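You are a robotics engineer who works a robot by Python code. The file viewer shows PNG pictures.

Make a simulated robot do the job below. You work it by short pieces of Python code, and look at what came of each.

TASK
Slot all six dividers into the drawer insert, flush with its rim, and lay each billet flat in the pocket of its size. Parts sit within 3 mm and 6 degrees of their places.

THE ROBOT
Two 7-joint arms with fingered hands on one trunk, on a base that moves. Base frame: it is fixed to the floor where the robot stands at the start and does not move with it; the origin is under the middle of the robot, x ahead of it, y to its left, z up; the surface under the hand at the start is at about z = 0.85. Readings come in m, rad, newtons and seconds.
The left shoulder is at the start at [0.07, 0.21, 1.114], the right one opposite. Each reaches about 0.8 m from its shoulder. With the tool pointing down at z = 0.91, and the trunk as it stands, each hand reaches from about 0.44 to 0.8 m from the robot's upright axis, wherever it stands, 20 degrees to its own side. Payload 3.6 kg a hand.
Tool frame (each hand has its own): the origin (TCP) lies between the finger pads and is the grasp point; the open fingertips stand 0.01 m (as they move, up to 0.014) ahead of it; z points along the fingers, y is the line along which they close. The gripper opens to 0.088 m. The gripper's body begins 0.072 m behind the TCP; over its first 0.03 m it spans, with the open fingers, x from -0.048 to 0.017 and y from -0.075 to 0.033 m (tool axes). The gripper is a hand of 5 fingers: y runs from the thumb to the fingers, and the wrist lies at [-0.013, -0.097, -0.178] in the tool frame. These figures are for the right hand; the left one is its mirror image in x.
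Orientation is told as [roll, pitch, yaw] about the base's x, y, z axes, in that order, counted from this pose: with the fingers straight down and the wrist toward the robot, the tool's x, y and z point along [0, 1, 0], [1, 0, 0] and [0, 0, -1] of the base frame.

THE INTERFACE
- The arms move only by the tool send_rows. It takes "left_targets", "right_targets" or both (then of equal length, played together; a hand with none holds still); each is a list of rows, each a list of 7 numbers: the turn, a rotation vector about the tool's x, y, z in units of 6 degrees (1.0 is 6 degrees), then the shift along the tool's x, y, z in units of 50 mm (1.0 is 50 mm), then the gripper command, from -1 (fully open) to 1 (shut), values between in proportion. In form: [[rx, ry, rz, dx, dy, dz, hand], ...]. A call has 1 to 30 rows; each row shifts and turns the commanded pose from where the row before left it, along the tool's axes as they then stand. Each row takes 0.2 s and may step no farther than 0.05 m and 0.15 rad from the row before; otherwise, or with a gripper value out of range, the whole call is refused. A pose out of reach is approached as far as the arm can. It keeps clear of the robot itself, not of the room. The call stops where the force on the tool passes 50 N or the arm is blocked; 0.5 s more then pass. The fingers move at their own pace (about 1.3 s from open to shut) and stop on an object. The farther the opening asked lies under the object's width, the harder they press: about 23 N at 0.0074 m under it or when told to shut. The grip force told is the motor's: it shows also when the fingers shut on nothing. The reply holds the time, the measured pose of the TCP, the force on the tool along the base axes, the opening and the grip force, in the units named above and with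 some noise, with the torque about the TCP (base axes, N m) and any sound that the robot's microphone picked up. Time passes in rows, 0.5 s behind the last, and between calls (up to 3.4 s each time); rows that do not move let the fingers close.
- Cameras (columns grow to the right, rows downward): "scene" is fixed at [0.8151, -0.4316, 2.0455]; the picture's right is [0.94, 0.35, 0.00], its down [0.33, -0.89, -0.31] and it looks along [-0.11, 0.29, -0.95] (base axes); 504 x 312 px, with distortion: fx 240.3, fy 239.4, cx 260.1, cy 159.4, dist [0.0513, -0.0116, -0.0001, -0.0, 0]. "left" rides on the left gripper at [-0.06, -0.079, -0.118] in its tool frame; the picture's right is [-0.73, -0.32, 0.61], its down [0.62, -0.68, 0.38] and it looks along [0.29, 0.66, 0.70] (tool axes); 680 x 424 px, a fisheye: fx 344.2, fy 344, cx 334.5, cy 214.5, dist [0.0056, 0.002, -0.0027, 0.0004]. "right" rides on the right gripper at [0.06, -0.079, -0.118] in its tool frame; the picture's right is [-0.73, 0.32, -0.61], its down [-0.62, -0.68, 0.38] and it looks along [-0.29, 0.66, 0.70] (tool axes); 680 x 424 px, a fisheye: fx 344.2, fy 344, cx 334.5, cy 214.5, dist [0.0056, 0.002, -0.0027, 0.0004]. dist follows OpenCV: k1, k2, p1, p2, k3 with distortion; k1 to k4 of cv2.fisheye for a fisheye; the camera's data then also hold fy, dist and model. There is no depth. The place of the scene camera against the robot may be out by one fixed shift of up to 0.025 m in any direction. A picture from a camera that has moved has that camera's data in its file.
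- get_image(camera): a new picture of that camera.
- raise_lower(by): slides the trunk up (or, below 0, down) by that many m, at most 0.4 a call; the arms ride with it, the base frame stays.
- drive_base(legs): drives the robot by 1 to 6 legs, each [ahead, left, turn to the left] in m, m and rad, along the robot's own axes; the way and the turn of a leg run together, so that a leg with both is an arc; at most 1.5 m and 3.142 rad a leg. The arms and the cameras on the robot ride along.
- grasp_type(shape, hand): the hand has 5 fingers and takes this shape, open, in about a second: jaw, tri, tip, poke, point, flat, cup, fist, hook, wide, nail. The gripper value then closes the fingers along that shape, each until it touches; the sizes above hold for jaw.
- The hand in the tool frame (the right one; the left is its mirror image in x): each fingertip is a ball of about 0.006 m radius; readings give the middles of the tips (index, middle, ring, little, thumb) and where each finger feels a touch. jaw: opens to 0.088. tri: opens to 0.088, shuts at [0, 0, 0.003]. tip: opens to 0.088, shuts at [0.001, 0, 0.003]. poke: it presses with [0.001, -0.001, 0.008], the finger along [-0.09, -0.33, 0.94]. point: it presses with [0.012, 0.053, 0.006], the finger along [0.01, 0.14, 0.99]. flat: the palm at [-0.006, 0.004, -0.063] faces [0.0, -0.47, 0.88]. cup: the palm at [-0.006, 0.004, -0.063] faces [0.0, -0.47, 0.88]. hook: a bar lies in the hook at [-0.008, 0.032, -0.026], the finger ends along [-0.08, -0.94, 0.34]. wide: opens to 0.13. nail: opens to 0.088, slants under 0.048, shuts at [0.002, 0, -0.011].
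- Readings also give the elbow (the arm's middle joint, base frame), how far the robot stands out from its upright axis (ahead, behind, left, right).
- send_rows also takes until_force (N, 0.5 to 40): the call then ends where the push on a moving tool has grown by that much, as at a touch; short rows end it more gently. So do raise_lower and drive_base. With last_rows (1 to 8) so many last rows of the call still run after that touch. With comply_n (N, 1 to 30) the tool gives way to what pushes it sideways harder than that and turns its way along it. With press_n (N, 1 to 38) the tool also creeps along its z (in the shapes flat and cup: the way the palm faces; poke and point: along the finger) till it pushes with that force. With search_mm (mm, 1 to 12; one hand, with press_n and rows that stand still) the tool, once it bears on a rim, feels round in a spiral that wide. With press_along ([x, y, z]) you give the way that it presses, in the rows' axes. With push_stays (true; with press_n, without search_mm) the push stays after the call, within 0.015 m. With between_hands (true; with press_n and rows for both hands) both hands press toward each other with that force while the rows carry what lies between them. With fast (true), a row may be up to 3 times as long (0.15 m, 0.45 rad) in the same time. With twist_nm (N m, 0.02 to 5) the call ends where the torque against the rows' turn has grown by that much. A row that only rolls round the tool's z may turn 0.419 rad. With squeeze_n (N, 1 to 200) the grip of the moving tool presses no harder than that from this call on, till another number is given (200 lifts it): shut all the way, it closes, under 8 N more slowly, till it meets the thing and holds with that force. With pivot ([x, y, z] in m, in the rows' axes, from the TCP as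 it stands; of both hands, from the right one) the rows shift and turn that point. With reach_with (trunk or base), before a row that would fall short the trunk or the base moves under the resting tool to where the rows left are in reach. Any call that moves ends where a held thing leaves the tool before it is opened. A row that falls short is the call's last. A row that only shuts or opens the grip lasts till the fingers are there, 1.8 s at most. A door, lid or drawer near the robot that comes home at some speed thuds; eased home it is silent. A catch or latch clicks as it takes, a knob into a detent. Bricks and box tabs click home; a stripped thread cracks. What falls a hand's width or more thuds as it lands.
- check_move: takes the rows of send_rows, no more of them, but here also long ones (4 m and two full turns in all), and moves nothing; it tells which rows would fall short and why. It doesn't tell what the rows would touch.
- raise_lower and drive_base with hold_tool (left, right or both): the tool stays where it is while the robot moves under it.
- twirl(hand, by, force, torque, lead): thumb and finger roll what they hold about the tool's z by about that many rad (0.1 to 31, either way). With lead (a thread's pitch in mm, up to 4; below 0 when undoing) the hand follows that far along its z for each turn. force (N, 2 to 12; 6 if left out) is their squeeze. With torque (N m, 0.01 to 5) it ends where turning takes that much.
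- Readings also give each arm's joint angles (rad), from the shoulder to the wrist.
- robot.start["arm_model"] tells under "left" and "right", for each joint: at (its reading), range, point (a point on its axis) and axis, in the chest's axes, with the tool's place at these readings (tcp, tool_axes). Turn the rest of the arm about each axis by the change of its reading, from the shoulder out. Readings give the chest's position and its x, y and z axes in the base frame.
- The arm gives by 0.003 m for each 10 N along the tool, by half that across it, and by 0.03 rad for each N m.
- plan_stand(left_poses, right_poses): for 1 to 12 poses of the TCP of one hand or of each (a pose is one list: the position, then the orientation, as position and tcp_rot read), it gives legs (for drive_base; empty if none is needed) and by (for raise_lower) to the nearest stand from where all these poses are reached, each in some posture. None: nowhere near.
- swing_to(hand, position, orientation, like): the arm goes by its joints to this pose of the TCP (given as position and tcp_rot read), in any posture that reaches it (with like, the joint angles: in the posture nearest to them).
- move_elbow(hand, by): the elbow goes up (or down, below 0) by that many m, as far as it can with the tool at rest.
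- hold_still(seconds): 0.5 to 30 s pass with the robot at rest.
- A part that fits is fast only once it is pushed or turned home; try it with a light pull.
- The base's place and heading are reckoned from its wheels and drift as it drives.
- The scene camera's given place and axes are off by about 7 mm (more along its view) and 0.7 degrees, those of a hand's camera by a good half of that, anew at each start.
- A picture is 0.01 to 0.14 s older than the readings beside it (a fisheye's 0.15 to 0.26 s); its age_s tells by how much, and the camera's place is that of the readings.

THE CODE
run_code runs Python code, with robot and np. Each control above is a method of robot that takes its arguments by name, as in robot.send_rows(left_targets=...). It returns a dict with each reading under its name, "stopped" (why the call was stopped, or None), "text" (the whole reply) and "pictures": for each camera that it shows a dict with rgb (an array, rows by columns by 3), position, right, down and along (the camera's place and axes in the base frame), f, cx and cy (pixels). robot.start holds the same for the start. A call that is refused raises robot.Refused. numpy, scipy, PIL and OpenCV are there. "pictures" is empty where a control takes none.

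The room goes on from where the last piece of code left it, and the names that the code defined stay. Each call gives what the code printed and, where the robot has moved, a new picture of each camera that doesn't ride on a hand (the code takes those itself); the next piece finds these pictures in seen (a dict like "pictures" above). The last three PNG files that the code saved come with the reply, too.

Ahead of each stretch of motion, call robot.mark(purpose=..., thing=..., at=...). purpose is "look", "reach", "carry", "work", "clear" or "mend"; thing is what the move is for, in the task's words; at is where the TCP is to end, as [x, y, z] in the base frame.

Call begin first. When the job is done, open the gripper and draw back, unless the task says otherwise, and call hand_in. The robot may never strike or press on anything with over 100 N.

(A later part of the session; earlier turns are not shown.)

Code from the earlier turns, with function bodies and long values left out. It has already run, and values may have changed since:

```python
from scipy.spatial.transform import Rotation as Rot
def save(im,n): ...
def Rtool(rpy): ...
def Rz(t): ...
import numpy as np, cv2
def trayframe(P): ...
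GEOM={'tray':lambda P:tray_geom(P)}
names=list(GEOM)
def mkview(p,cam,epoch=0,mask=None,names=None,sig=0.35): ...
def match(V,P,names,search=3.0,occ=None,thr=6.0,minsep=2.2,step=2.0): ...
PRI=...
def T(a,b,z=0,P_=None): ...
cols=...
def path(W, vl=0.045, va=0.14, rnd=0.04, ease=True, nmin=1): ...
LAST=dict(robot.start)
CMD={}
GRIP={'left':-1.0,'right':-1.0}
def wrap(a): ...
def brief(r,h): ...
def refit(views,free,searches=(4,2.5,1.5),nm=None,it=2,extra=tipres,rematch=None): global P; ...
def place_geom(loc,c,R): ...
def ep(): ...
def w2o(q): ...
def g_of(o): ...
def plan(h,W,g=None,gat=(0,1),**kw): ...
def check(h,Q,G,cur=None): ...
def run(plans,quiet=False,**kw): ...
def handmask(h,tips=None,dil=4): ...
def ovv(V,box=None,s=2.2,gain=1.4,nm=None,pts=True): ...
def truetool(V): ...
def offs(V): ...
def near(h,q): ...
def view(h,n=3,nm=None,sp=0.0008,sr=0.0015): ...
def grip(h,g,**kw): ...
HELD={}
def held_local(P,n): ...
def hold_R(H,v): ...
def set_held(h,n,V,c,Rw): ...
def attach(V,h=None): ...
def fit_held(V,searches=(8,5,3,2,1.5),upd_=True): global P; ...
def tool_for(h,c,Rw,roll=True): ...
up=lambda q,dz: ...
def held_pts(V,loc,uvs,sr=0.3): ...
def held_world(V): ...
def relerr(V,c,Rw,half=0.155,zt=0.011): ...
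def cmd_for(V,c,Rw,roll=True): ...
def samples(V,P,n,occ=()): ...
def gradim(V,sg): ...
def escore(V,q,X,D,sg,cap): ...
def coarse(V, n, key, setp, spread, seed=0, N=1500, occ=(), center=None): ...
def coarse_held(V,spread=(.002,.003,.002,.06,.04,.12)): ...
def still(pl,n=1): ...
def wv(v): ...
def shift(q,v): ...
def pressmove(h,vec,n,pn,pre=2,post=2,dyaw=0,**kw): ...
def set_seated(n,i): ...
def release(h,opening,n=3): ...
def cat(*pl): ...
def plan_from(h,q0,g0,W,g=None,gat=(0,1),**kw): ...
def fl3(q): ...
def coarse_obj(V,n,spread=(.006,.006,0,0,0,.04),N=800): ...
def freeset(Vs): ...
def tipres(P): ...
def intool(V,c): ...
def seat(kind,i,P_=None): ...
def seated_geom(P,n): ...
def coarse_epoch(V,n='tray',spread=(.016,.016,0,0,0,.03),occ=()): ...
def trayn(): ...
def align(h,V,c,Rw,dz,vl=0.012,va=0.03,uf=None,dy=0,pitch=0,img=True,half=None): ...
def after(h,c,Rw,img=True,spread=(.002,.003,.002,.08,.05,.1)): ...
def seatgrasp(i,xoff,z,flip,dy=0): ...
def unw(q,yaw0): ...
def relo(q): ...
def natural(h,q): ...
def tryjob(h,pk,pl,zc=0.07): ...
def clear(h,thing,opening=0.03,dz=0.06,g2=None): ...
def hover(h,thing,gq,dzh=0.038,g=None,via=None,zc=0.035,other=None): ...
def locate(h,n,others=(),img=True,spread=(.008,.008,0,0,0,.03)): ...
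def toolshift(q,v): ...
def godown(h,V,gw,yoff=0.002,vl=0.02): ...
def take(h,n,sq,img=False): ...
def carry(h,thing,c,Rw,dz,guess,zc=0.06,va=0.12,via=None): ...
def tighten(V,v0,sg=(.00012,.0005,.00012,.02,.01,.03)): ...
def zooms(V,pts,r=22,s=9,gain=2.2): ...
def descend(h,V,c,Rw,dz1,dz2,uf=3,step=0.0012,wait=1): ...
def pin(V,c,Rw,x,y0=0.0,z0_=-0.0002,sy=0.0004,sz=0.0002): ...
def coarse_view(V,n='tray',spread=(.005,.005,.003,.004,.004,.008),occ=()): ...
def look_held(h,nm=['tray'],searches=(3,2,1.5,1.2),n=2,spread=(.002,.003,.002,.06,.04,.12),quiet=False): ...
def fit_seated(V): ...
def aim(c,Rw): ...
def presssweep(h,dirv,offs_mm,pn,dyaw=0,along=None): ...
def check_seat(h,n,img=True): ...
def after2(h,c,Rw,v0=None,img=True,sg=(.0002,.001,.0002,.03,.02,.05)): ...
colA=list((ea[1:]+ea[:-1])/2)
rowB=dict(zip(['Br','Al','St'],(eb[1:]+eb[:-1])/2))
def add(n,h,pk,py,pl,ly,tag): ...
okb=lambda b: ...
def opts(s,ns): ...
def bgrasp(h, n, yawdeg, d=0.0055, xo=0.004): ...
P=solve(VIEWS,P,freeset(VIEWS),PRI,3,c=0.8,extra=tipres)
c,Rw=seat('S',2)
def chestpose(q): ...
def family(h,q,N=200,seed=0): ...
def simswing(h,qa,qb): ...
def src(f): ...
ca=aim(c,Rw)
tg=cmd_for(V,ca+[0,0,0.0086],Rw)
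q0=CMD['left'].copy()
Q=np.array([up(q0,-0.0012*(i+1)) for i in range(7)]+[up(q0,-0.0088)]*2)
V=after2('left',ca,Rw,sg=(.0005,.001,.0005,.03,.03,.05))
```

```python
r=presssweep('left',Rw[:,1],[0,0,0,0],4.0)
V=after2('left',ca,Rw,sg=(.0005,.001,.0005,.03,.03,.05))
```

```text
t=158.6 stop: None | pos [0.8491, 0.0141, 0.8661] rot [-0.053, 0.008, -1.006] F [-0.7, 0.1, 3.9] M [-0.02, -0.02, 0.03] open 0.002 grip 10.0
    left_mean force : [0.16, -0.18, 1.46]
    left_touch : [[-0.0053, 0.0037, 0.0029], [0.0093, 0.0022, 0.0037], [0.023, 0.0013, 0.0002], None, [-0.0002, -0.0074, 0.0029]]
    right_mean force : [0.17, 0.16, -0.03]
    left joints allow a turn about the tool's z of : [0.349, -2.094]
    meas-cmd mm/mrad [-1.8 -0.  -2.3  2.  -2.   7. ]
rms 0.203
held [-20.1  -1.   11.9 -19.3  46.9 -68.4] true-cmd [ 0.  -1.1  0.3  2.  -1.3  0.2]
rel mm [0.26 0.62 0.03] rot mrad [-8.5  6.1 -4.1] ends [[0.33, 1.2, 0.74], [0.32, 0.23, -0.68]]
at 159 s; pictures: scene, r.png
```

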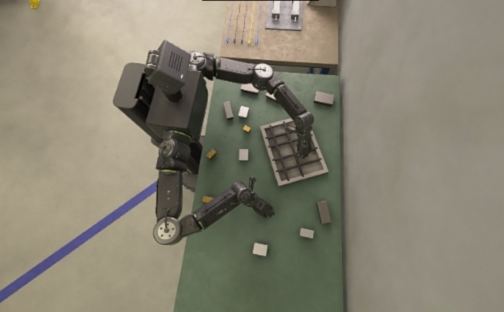

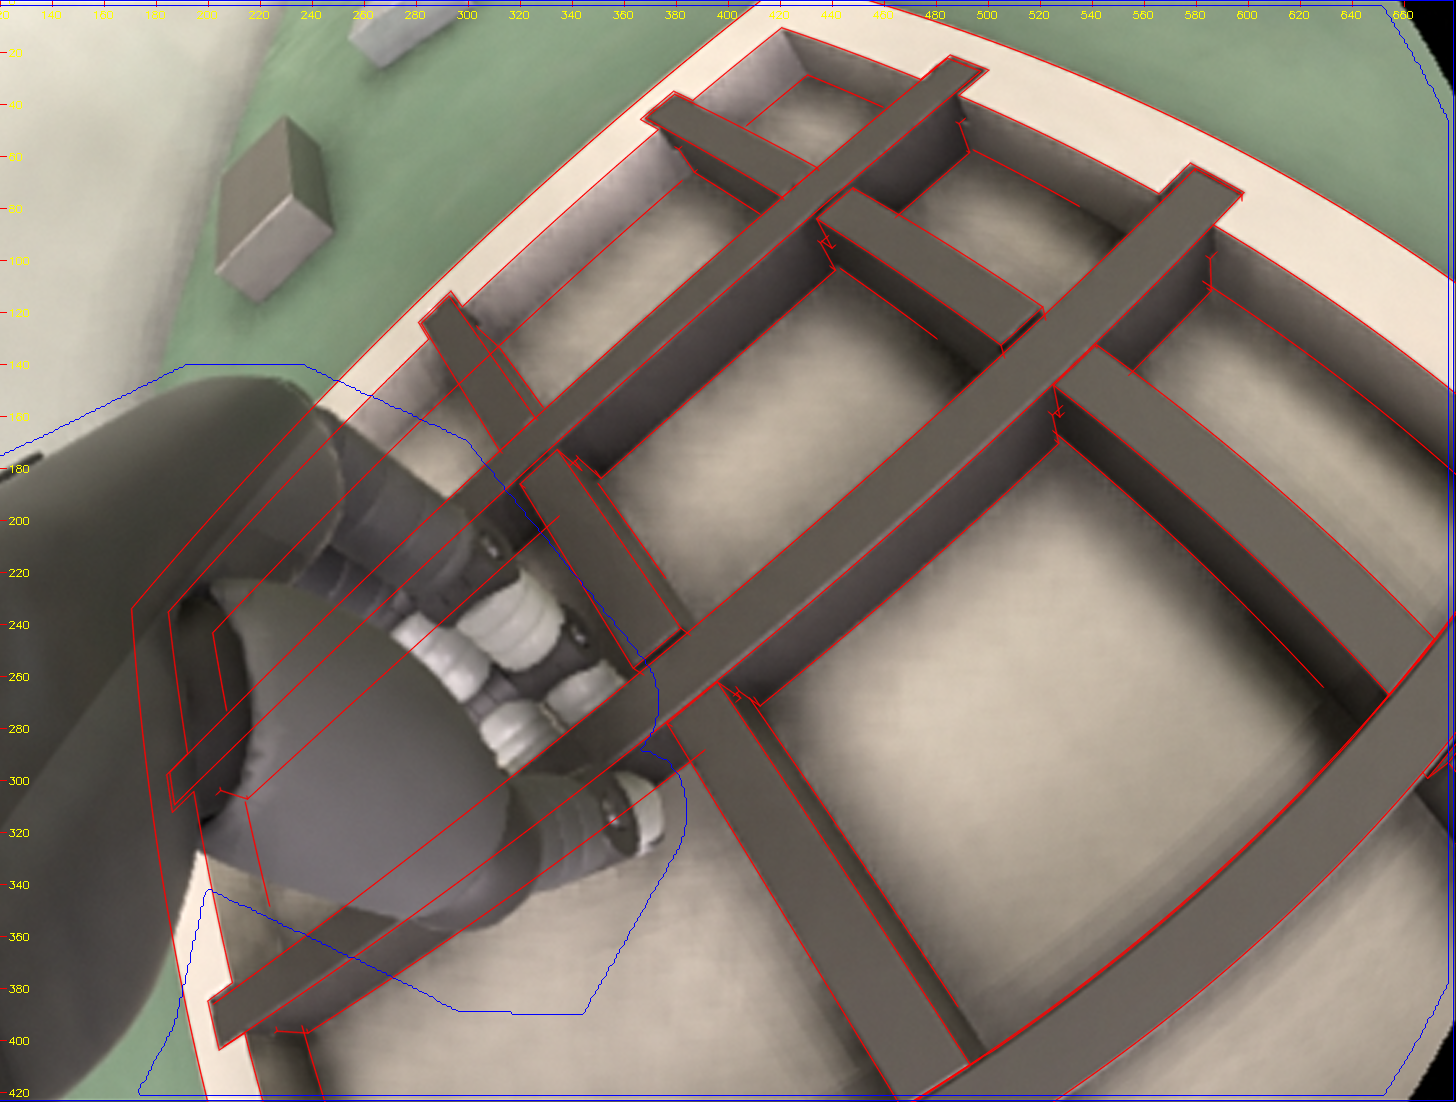

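```python
r=clear('left','short divider'); set_seated('SA',2); Vc=check_seat('left','SA')
ks=trayn()[1:]
for k in ks: PRI[k]=(P[k].copy(),[.0005,.0005,.002,.02,.02,.003])
refit([Vc],[Vc['id']]+ks,(1.5,1.2),extra=None)
print({k:(P[k]*1000).round(1).tolist() for k in ks})
```

```text
t=161.8 stop: None | pos [0.8498, 0.0136, 0.9259] rot [-0.001, 0.001, -1.013] F [-0.2, 0.5, -0.5] M [0.01, -0.01, 0.02] open 0.0285 grip 0.1
    left joints allow a turn about the tool's z of : [0.524, -2.094]
    meas-cmd mm/mrad [-1.1 -0.5 -0.2 -1.   1.   0. ]
rms 0.249
rms 0.174
{'sL1': [0.09, -0.15, 0.47], 'sL2': [0.18, -0.01, 1.19], 'sSC': [0.27, -0.83, -0.95], 'sSB': [-0.01, 0.43, -0.11], 'sSD': [-0.1, -0.89, -0.19], 'sSA': [-0.03, 0.22, -2.11]}
rms 0.155
{'sL1': [0.1, -0.1, -0.3, 20.1, -1.0, 0.7], 'sL2': [0.3, -0.1, -0.6, -15.1, -5.1, 0.8], 'sSC': [0.3, -0.7, 0.6, 22.0, 3.7, -2.0], 'sSB': [-0.0, 0.4, -0.4, 0.0, 0.6, -0.2], 'sSD': [-0.2, -0.7, 0.1, -13.0, 0.5, -0.6], 'sSA': [-0.1, 0.4, 0.2, -7.1, 0.4, -2.7]}
at 162 s; pictures: scene, l.png
```

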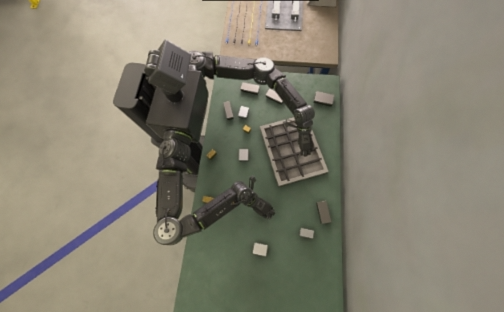

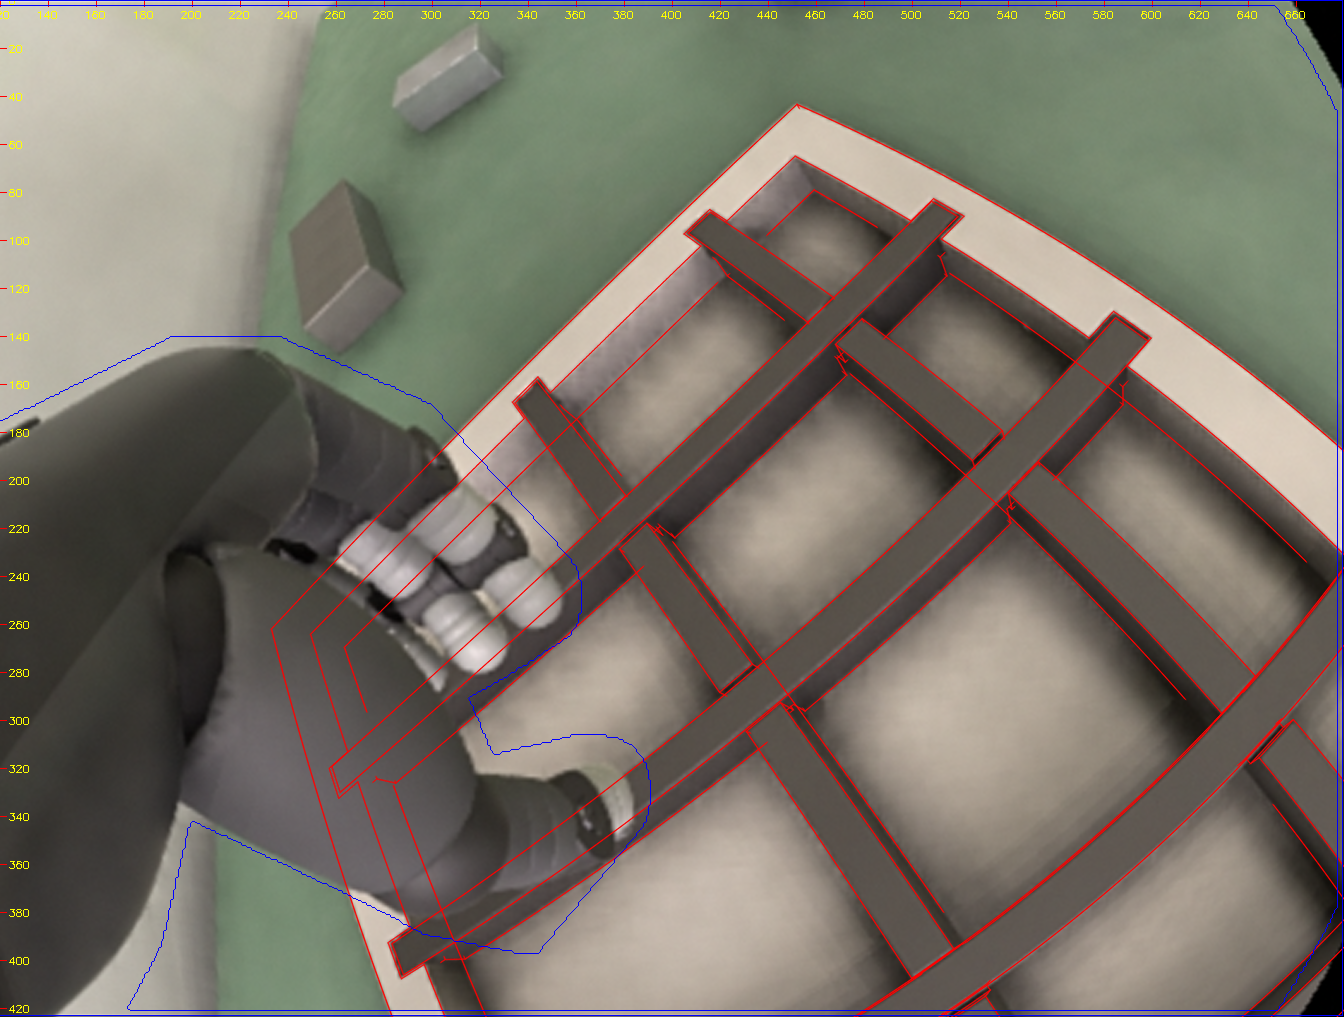

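```python
for k in ks: P[k][2:5]=[-0.0003,0,0]
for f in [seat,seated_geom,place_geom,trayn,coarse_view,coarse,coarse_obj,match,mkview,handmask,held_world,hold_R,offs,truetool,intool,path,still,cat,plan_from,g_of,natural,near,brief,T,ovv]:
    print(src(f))
print(names,colA,rowB,cols,P['bh'])
```

```text
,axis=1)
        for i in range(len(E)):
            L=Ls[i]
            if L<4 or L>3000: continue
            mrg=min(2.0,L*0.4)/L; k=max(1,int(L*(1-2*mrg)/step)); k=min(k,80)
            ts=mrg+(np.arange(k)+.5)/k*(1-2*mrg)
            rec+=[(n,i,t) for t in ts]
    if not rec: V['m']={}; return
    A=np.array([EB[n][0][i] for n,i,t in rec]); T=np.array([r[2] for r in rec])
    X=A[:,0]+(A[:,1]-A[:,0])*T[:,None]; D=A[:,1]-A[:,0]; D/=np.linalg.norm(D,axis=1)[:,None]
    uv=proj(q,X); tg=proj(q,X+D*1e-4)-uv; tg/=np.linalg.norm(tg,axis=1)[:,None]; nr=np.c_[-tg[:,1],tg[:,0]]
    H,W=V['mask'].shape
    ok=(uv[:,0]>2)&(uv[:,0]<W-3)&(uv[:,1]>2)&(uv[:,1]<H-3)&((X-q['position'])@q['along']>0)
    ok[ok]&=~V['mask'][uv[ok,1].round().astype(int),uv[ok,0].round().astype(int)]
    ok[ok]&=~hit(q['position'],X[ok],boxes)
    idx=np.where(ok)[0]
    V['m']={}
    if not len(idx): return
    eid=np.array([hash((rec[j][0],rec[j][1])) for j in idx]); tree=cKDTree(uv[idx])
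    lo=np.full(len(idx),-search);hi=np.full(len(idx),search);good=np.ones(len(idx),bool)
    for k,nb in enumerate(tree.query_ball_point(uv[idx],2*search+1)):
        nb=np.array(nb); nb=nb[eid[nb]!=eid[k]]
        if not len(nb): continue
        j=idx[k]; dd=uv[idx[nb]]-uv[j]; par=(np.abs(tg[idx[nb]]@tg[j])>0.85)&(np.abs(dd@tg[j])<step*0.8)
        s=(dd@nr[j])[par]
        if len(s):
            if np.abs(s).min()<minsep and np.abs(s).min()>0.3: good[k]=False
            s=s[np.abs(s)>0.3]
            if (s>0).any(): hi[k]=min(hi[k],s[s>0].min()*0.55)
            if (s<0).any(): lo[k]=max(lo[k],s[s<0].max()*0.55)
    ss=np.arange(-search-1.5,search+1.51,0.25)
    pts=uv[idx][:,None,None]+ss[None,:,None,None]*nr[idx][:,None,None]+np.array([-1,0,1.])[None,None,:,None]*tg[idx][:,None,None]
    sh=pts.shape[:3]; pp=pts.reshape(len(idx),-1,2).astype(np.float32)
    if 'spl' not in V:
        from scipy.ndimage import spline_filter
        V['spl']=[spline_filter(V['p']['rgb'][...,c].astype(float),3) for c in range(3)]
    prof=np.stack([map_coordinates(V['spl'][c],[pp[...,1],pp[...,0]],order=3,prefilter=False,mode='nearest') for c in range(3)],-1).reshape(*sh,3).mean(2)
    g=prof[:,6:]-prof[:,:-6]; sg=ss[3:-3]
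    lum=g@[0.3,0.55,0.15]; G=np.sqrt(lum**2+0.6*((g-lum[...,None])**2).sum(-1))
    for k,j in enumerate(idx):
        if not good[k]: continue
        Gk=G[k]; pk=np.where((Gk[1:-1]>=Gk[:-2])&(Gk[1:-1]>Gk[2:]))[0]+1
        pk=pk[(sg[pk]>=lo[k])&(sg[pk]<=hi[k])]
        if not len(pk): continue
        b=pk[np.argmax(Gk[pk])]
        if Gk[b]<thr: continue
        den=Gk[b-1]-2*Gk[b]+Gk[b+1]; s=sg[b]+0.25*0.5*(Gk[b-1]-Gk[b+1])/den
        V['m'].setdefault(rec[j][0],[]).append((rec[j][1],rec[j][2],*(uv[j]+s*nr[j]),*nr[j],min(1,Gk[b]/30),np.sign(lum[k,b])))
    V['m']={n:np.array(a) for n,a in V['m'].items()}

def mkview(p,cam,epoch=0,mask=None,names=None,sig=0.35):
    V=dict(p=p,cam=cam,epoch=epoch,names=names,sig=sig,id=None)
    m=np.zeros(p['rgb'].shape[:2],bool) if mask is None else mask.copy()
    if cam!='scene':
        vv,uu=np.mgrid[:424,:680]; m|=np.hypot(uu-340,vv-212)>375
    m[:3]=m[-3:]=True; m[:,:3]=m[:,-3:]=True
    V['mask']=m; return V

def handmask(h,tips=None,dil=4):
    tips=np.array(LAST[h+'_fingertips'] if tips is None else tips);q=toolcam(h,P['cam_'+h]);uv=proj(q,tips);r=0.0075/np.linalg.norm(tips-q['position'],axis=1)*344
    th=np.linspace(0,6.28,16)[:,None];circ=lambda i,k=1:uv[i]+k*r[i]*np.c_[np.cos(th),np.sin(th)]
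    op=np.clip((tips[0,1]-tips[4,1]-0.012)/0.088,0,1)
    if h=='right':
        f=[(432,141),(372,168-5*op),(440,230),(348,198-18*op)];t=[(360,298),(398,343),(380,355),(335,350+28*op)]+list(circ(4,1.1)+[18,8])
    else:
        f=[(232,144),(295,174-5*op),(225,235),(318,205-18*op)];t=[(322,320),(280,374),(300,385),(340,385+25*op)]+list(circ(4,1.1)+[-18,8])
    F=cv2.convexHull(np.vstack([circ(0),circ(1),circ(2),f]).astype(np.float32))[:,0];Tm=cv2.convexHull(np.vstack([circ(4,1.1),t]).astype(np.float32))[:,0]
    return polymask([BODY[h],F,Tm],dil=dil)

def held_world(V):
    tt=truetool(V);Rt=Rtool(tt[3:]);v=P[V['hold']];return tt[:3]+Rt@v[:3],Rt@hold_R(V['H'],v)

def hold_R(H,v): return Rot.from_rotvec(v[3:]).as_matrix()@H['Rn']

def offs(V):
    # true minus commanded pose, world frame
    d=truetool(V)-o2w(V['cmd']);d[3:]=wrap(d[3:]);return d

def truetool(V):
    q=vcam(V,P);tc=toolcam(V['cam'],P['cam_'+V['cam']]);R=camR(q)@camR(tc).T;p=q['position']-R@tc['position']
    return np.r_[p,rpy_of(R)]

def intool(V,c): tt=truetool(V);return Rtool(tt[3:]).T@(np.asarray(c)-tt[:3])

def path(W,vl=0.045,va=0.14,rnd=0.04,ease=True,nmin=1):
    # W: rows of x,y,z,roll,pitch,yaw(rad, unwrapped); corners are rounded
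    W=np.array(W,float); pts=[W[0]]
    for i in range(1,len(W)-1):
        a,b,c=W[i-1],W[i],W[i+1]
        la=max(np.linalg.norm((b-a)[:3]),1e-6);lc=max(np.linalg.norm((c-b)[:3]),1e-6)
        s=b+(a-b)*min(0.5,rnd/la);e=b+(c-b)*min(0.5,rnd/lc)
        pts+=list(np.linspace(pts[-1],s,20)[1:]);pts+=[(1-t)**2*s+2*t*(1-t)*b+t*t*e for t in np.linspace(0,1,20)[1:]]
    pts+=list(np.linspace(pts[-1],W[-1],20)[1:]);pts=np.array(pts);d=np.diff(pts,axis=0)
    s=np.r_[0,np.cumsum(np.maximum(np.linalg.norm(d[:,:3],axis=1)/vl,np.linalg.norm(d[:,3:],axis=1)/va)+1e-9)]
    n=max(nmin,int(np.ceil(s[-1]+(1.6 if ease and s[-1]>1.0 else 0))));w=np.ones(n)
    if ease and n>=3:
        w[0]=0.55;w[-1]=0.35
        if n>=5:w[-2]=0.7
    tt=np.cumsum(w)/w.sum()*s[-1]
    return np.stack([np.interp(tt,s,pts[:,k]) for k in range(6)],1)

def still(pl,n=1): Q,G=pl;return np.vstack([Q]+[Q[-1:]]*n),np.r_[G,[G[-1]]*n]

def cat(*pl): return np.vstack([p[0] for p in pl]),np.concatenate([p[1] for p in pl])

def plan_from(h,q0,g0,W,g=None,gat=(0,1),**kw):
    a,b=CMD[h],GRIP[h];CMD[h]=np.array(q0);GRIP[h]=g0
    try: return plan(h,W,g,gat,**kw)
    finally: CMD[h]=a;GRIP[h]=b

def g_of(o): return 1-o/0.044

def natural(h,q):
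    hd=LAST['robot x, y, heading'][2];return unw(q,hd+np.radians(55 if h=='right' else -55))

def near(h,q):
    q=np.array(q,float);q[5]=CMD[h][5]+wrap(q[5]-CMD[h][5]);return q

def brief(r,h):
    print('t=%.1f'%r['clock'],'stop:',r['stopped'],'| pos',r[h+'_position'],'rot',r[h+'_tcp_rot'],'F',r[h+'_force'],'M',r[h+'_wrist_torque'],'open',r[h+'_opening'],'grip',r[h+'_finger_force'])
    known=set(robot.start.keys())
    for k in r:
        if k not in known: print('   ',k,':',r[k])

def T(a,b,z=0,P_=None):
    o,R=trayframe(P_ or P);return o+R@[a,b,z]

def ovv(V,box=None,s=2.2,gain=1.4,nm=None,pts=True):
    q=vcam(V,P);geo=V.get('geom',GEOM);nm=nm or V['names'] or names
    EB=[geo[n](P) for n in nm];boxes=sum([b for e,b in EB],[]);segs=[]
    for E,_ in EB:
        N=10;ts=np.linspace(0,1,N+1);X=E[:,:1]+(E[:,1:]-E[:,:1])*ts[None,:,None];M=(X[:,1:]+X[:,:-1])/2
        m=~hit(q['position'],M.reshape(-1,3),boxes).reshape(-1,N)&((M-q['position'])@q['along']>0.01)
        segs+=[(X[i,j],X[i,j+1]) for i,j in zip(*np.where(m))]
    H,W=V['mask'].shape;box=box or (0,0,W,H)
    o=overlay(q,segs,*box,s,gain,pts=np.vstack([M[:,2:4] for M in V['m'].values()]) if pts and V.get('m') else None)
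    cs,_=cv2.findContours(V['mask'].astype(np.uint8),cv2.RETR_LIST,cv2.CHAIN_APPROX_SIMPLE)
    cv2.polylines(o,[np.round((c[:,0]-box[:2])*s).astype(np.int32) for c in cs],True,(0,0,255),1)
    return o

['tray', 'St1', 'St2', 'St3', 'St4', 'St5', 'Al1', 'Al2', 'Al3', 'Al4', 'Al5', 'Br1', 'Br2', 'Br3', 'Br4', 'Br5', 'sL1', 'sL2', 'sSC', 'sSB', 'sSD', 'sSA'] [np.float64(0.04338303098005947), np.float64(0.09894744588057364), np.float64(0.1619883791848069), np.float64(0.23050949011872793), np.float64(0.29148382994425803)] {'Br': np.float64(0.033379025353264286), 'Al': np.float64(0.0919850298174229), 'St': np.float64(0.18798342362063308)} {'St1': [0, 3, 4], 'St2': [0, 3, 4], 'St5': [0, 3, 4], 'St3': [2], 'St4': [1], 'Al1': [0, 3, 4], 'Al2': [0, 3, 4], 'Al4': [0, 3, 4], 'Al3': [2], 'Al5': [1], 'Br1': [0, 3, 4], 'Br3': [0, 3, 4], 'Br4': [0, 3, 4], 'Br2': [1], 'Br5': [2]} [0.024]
at 162 s; pictures: none, as the robot has not moved
```

```python
for h in ['left','right']: print(h,LAST[h+'_opening'],LAST[h+'_fingertips'])
VR=locate('right','Al3')
print(intool(VR,np.r_[P['Al3'][:2],P['z0'][0]+0.024])*1000)
```

```text
left 0.0285 [[-0.0047, 0.0205, 0.0039], [0.0104, 0.0216, 0.0034], [0.0226, 0.0209, 0.0], [0.0362, 0.0231, -0.0088], [-0.0004, -0.0206, 0.0021]]
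right 0.0812 [[0.0054, 0.0446, 0.0039], [-0.0094, 0.0466, 0.0036], [-0.023, 0.0482, -0.0004], [-0.0359, 0.046, -0.0148], [0.0003, -0.0469, 0.0027]]
rms 0.118
Al3 coarse [0.5 0.3 7.1] [ 0.7749 -0.3013 -0.146   0.0597  0.0598] true-cmd [ 0.8 -1.6 -1.8 -4.2 -3.1  5.5]
[-2.8713  0.1791 35.7288]
at 162 s; pictures: r.png
```

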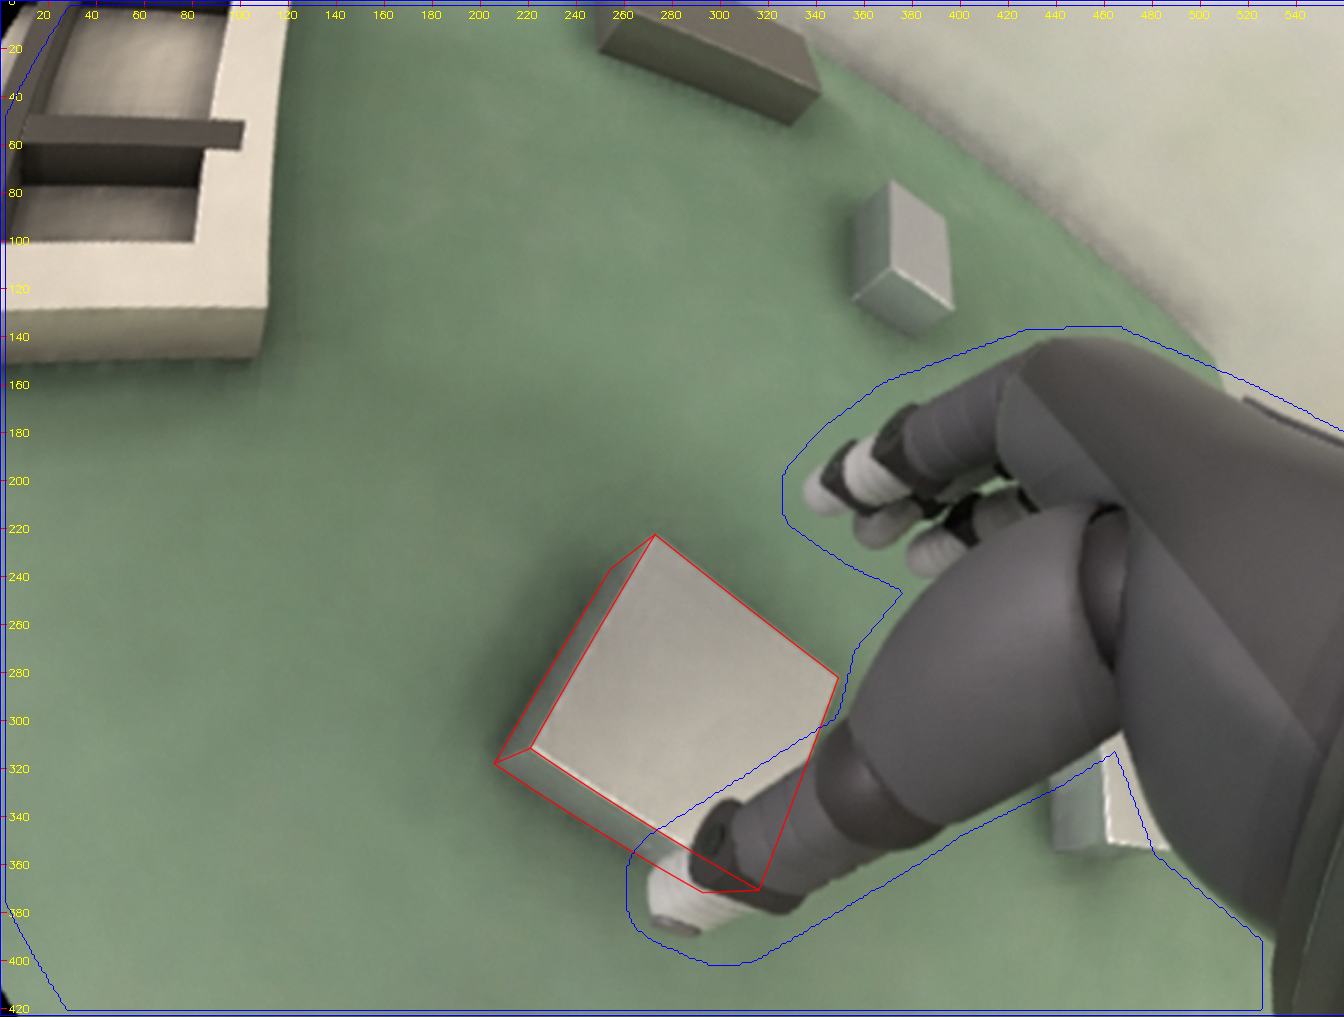

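```python
PLACED={}
def pocket(n,col):
    o,R=trayframe(P);c=T(colA[col],rowB[n[:2]],P['traydim'][4])
    return c,(R if n[:2]=='Br' else R@Rz(np.pi/2))
def pocket_for(h,n,col,ply):
    c,R=pocket(n,col);ks_=[0,1,2,3] if n=='Al3' else [0,2]
    Rs=[R@Rz(k*np.pi/2) for k in ks_];e=[abs(wrap(tool_for(h,c,Rk)[5]-np.radians(ply))) for Rk in Rs]
    assert min(e)<0.4,e
    return c,Rs[int(np.argmin(e))]
def placed_geom(P,n):
    c,Rw=PLACED[n];v=P['s'+n]
    return place_geom(held_local(P,n),c+Rw@v[:3],Rw@Rot.from_rotvec(v[3:]).as_matrix())
def set_placed(n,c,Rw,v0=np.zeros(6)):
    PLACED[n]=(c.copy(),Rw.copy());P['s'+n]=np.array(v0,float);PRI['s'+n]=(P['s'+n].copy(),[.003,.003,.003,.05,.05,.05]);GEOM['s'+n]=lambda P,n=n:placed_geom(P,n)
    if n in names: names.remove(n)
    if 's'+n not in names: names.append('s'+n)
def placeW(h,n,col,ply,xo=0.004,dz=0.004):
    c,R=pocket(n,col);return toolshift(np.r_[c+[0,0,0.022+dz],0,0,np.radians(ply)],[xo*(1 if h=='right' else -1),0,0])
print(P['traydim'],P['slota'],P['slotb'])
for h,n,py,col,ply in [('right','Al3',-9,2,37),('right','Al5',10,1,37),('right','Al4',11,4,37),('right','Al2',111,3,37),('right','Al1',97,0,37),('left','Br1',-26,0,-53),('left','Br1',-26,3,-53),('left','Br1',64,0,37),('left','St1',-83,0,-53),('right','Br5',102,2,37),('right','Br2',80,1,37),('right','Br4',5,4,37),('right','Br4',95,4,127)]:
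    print(n,col,end=' ');tryjob(h,bgrasp(h,n,py)[0],placeW(h,n,col,ply))
```

```text
[0.3353 0.2592 0.0178 0.0204 0.0044] [0.0741 0.1241 0.2004 0.2614] [0.0541 0.1302]
Al3 2 right [np.float64(0.453), np.float64(-0.361), -22] [np.float64(0.529), np.float64(-0.048), 23] every row is in reach
Al5 1 right [np.float64(0.663), np.float64(-0.448), -4] [np.float64(0.504), np.float64(0.01), 23] every row is in reach
Al4 4 right [np.float64(0.459), np.float64(-0.544), -3] [np.float64(0.579), np.float64(-0.167), 23] every row is in reach
Al2 3 right [np.float64(0.315), np.float64(-0.109), 97] [np.float64(0.556), np.float64(-0.111), 23] every row is in reach
Al1 0 right [np.float64(0.28), np.float64(0.137), 83] [np.float64(0.482), np.float64(0.062), 23] right hand would fall short: row 3, 4, 5, 6, 7 (row 3: joint 4 at its end (1 is at the shoulder); short by 0.05 m and 0.175 rad; another posture of the arm reaches the last pose; with reach_with the robot looks for a place from which the rows are in reach)
Br1 0 left [np.float64(0.555), np.float64(0.208), -40] [np.float64(0.426), np.float64(0.033), -67] every row is in reach
Br1 3 left [np.float64(0.555), np.float64(0.208), -40] [np.float64(0.499), np.float64(-0.139), -67] every row is in reach
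Br1 0 left [np.float64(0.56), np.float64(0.208), 50] [np.float64(0.431), np.float64(0.031), 23] every row is in reach
St1 0 left [np.float64(0.294), np.float64(0.292), -97] [np.float64(0.568), np.float64(0.094), -67] every row is in reach
Br5 2 right [np.float64(0.182), np.float64(-0.355), 88] [np.float64(0.475), np.float64(-0.071), 23] right hand would fall short: row 10, 11, 12 (row 10: joint 4 at its end (1 is at the shoulder); short by 0.022 m and 0.07 rad; another posture of the arm reaches the last pose; with reach_with the robot looks for a place from which the rows are in reach)
Br2 1 right [np.float64(0.311), np.float64(0.041), 66] [np.float64(0.45), np.float64(-0.013), 23] right hand would fall short: row 3, 4, 5, 6, 7, 8 (row 3: joint 4 at its end (1 is at the shoulder); short by 0.039 m and 0.14 rad; another posture of the arm reaches the last pose; with reach_with the robot looks for a place from which the rows are in reach)
Br4 4 right [np.float64(0.317), np.float64(-0.316), -9] [np.float64(0.526), np.float64(-0.19), 23] right hand would fall short: row 2, 3, 4, 5 (row 2: joint 4 at its end (1 is at the shoulder); short by 0.065 m and 0.105 rad; another posture of the arm reaches the last pose; with reach_with the robot looks for a place from which the rows are in reach)
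Br4 4 right [np.float64(0.312), np.float64(-0.32), 81] [np.float64(0.523), np.float64(-0.195), 113] every row is in reach
at 162 s; pictures: scene
```

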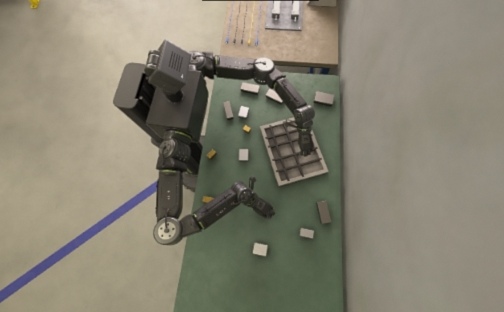

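```python
gL,wL=bgrasp('left','Br1',-26,d=0.0045,xo=0.002)
r=hover('left','brass billet',natural('left',w2o(gL)),g=g_of(wL+0.02),zc=0.02)
VL=locate('left','Br1')
```

```text
10 every row is in reach
t=164.9 stop: None | pos [0.7446, 0.2695, 0.9102] rot [0.002, -0.004, -0.476] F [0.2, 0.1, 0.4] M [-0.03, 0.0, -0.02] open 0.0661 grip 0.2
    left joints allow a turn about the tool's z of : [1.222, -2.269]
    meas-cmd mm/mrad [-1.4 -1.4 -0.4  2.  -4.  -1. ]
rms 0.14
Br1 coarse [-0.9 -0.3  2.6] [ 0.7374  0.2825 -0.4549  0.0449  0.0248] true-cmd [-0.5 -0.4 -0.6  5.3 -2.5 -2.6]
at 165 s; pictures: scene, r.png
```

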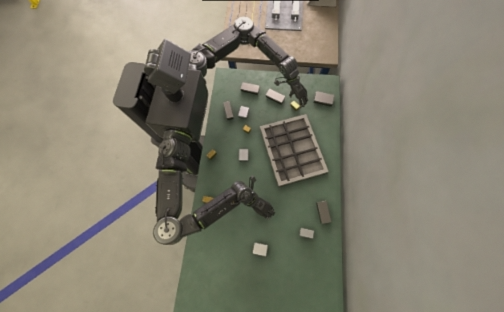

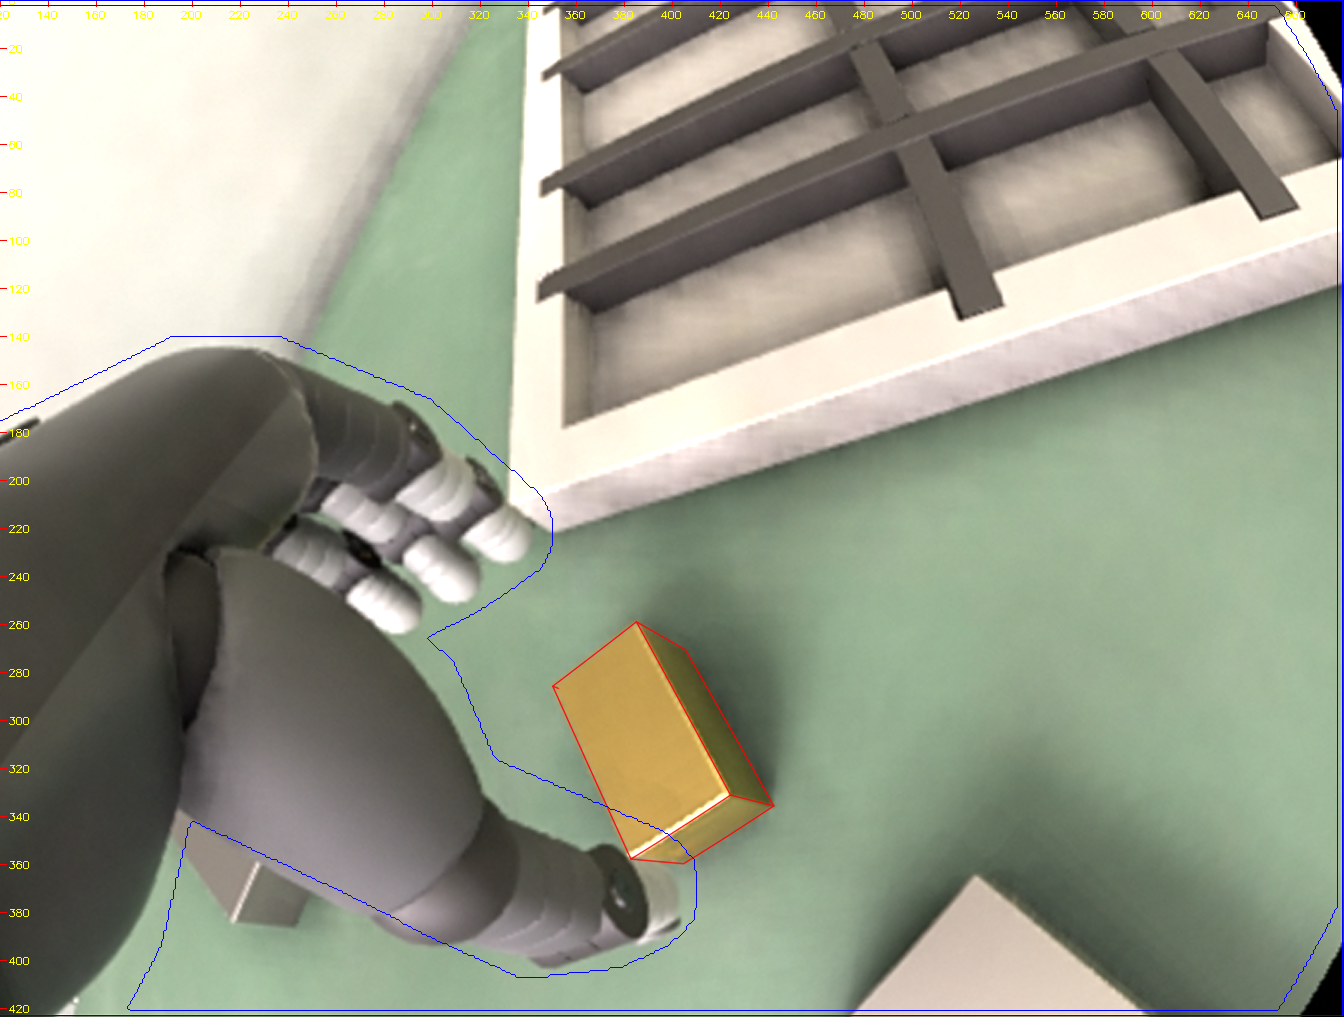

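```python
def pick(h,n,yawdeg,d=0.0045,xo=0.004,thing='billet',relocate=True,sq=200,under=0.010):
    V=locate(h,n,img=False);gw,w=bgrasp(h,n,yawdeg,d,xo)
    robot.mark(purpose='reach',thing=thing,at=fl3(w2o(gw)))
    godown(h,V,gw,yoff=0.0)
    V=take(h,n,sq)
    return V,w
V,w=pick('right','Al3',-9,thing='aluminium billet')
print(HELD['right'])
save(ovv(V,(100,100,560,424),2.6,1.4,pts=False),'r.png')
```

```text
rms 0.109
Al3 coarse [-2.2 -1.4  0.3] [ 0.7727 -0.3028 -0.1463  0.0596  0.0597] true-cmd [-1.7 -2.4 -1.4 -4.6 -1.6  5.1]
t=166.1 stop: None | pos [0.7745, -0.3066, 0.8717] rot [-0.004, -0.004, -0.166] F [-0.4, -0.1, 0.1] M [-0.05, 0.0, 0.0] open 0.0812 grip 0.1
    right joints allow a turn about the tool's z of : [0.698, -2.443]
    meas-cmd mm/mrad [ 0.2  0.5 -2.3 -8.6 -5.6  1.2]
rms 0.201
in tool [-3.2  0.4 22.3]
{'n': 'Al3', 'Rn': array([[ 0.,  1.,  0.],
       [ 1., -0.,  0.],
       [ 0.,  0., -1.]]), 'v': array([-0.0032,  0.0004,  0.0223,  0.0029,  0.0042, -0.004 ])}
at 166 s; pictures: scene, r.png
```

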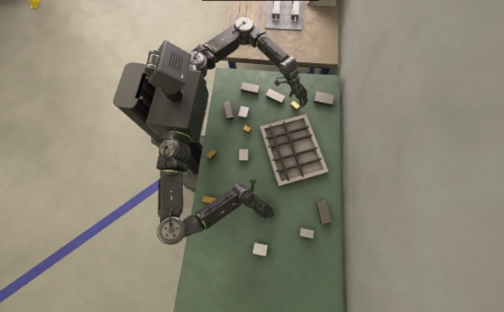

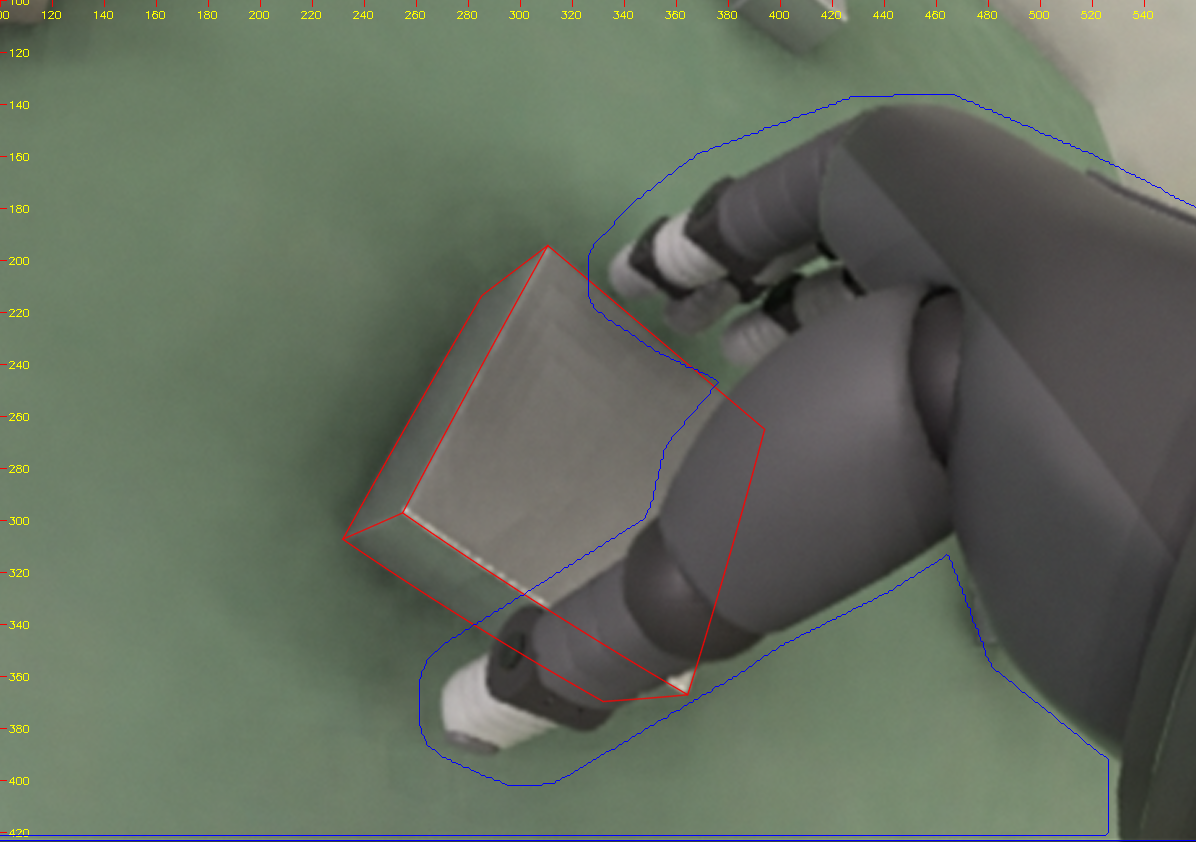

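```python
r=grip('right',g_of(0.050),squeeze_n=200)
print(r['right_fingertips'])
V=look_held('right',[],spread=(.001,.003,.001,.03,.03,.06))
save(ovv(V,(100,100,560,424),2.6,1.4,pts=False),'r.png')
```

```text
t=167.4 stop: None | pos [0.7746, -0.3064, 0.8716] rot [-0.004, -0.004, -0.166] F [0.6, 0.4, 0.6] M [-0.01, -0.02, 0.03] open 0.0533 grip 16.0
    left_mean force : [-0.03, 0.02, -0.15]
    right_mean force : [-0.03, -0.01, 0.17]
    right_touch : [[0.0052, 0.0311, 0.0046], [-0.0091, 0.0296, 0.0027], [-0.0236, 0.0302, -0.0003], None, [0.0017, -0.0292, 0.0027]]
    right joints allow a turn about the tool's z of : [0.698, -2.443]
    meas-cmd mm/mrad [ 0.3  0.7 -2.4 -8.6 -5.6  1.2]
[[0.0054, 0.0337, 0.0045], [-0.0085, 0.034, 0.0028], [-0.0243, 0.0337, -0.0002], [-0.0368, 0.0316, -0.0096], [0.001, -0.0333, 0.0029]]
rms 0.163
held [-3.2  0.8 21.2  0.7 -0.6 23.6] true-cmd [ 0.1 -2.4 -2.  -9.6 -5.2  3.1]
at 167 s; pictures: scene, r.png
```

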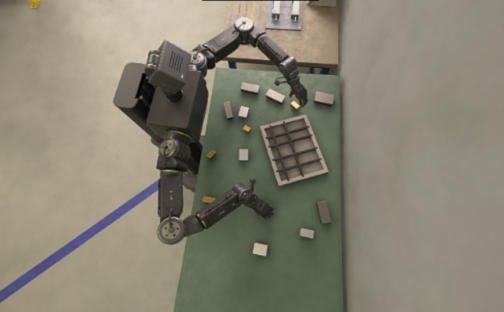

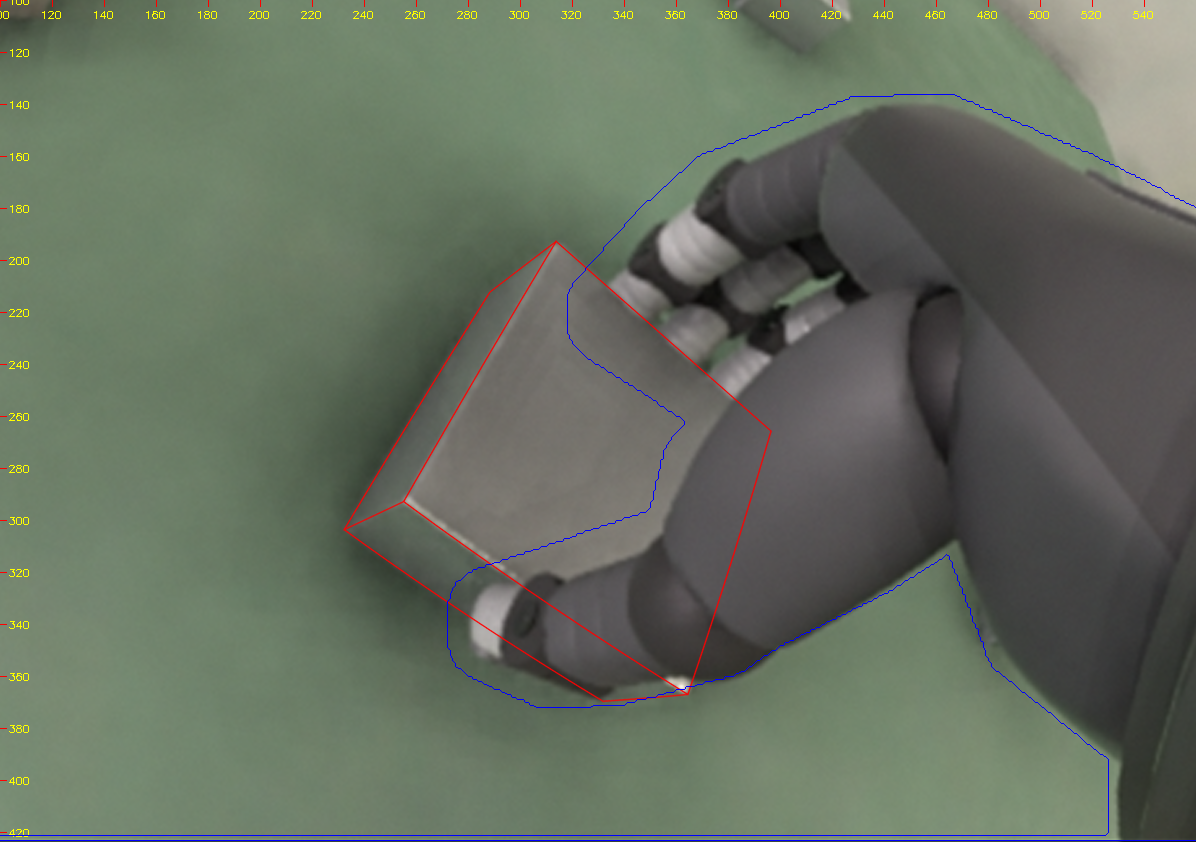

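```python
def bcarry(h,n,col,ply,thing,dz=0.033,zc=0.055,via=None,va=0.13,vl=0.04,**kw):
    global c,Rw
    c,Rw=pocket_for(h,n,col,ply)
    tg=natural(h,w2o(tool_for(h,c+[0,0,dz],Rw)));q1=up(CMD[h],zc);q2=tg.copy();q2[2]=max(q1[2],tg[2]+0.012)
    pr=still(plan(h,[q1]+(via or [])+[q2,tg],va=va,rnd=0.035,vl=vl));ck=check(h,*pr);print(len(pr[0]),ck)
    if not ck.startswith('every'): return None
    robot.mark(purpose='carry',thing=thing,at=fl3(up(tg,-dz+0.004)))
    return run({h:pr},**kw)
def blook(h,img=True,spread=(.002,.003,.002,.08,.08,.08),sg=None):
    n=HELD[h]['n'];V=view(h,3,trayn(),0.003,0.006);attach(V);coarse_held(V,spread);coarse_view(V,occ=['held'])
    if sg is not None: PRI[V['hold']]=(P[V['hold']].copy(),sg)
    refit([V],[V['id'],V['hold']],(3,2,1.5,1.2),extra=None);HELD[h]['v']=P[V['hold']].copy()
    cw,Rh=held_world(V);L,W=P[n][3:5];d=Rw.T@(cw-c);rv=Rot.from_matrix(Rw.T@Rh).as_rotvec()
    cs=np.array([Rw.T@(cw+Rh@[sx*L/2,sy*W/2,0]-c)-[sx*L/2,sy*W/2,0] for sx in(-1,1) for sy in(-1,1)])
    tt=truetool(V);tips=np.array(V['tips'])@Rtool(tt[3:]).T+tt[:3];zr=P['z0'][0]+P['traydim'][3]
    V['rel']=(d,rv);V['ball']=(tips[:,2]-0.006-zr)
    print('held',(P[V['hold']]*1000).round(1),'true-cmd',(offs(V)*1000).round(1),'npts',len(V['m'].get('held',[])))
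    print('rel mm',(d*1000).round(2),'rot mrad',(rv*1000).round(1),'worst corner xy',(np.abs(cs[:,:2]).max(0)*1000).round(2),'corner z',(cs[:,2]*1000).round(1),'balls over rim',(V['ball']*1000).round(1))
    if img: save(ovv(V,(40,40,560,424) if h=='right' else (120,40,640,424),2.4,1.3,pts=False),'r.png')
    return V
HELD['right']['v']=P[V['hold']].copy()
r=bcarry('right','Al3',2,37,'aluminium billet')
V=blook('right')
```

```text
13 every row is in reach
t=170.6 stop: None | pos [0.7768, 0.0146, 0.9088] rot [-0.001, -0.002, 0.658] F [1.0, -0.6, -2.7] M [-0.02, 0.01, -0.02] open 0.0534 grip 13.8
    right_touch : [[0.0052, 0.0296, 0.0026], [-0.0096, 0.0298, 0.0034], [-0.0234, 0.0292, -0.0001], None, [0.0002, -0.0299, 0.0026]]
    right joints allow a turn about the tool's z of : [1.92, -1.92]
    meas-cmd mm/mrad [-0.5  1.4 -0.4 -1.6 -1.3  3.4]
rms 0.279
held [-2.8 -1.1 21.7 26.8 50.8 26.1] true-cmd [-0.9  0.3 -2.  -3.8 -2.1 -0.4] npts 172
rel mm [-2.39  1.02 30.55] rot mrad [47.3 24.5 -2.8] worst corner xy [2.5  1.12] corner z [29.9 32.7 28.4 31.2] balls over rim [26.5 26.9 29.8 39.7 27.8]
at 171 s; pictures: scene, r.png
```

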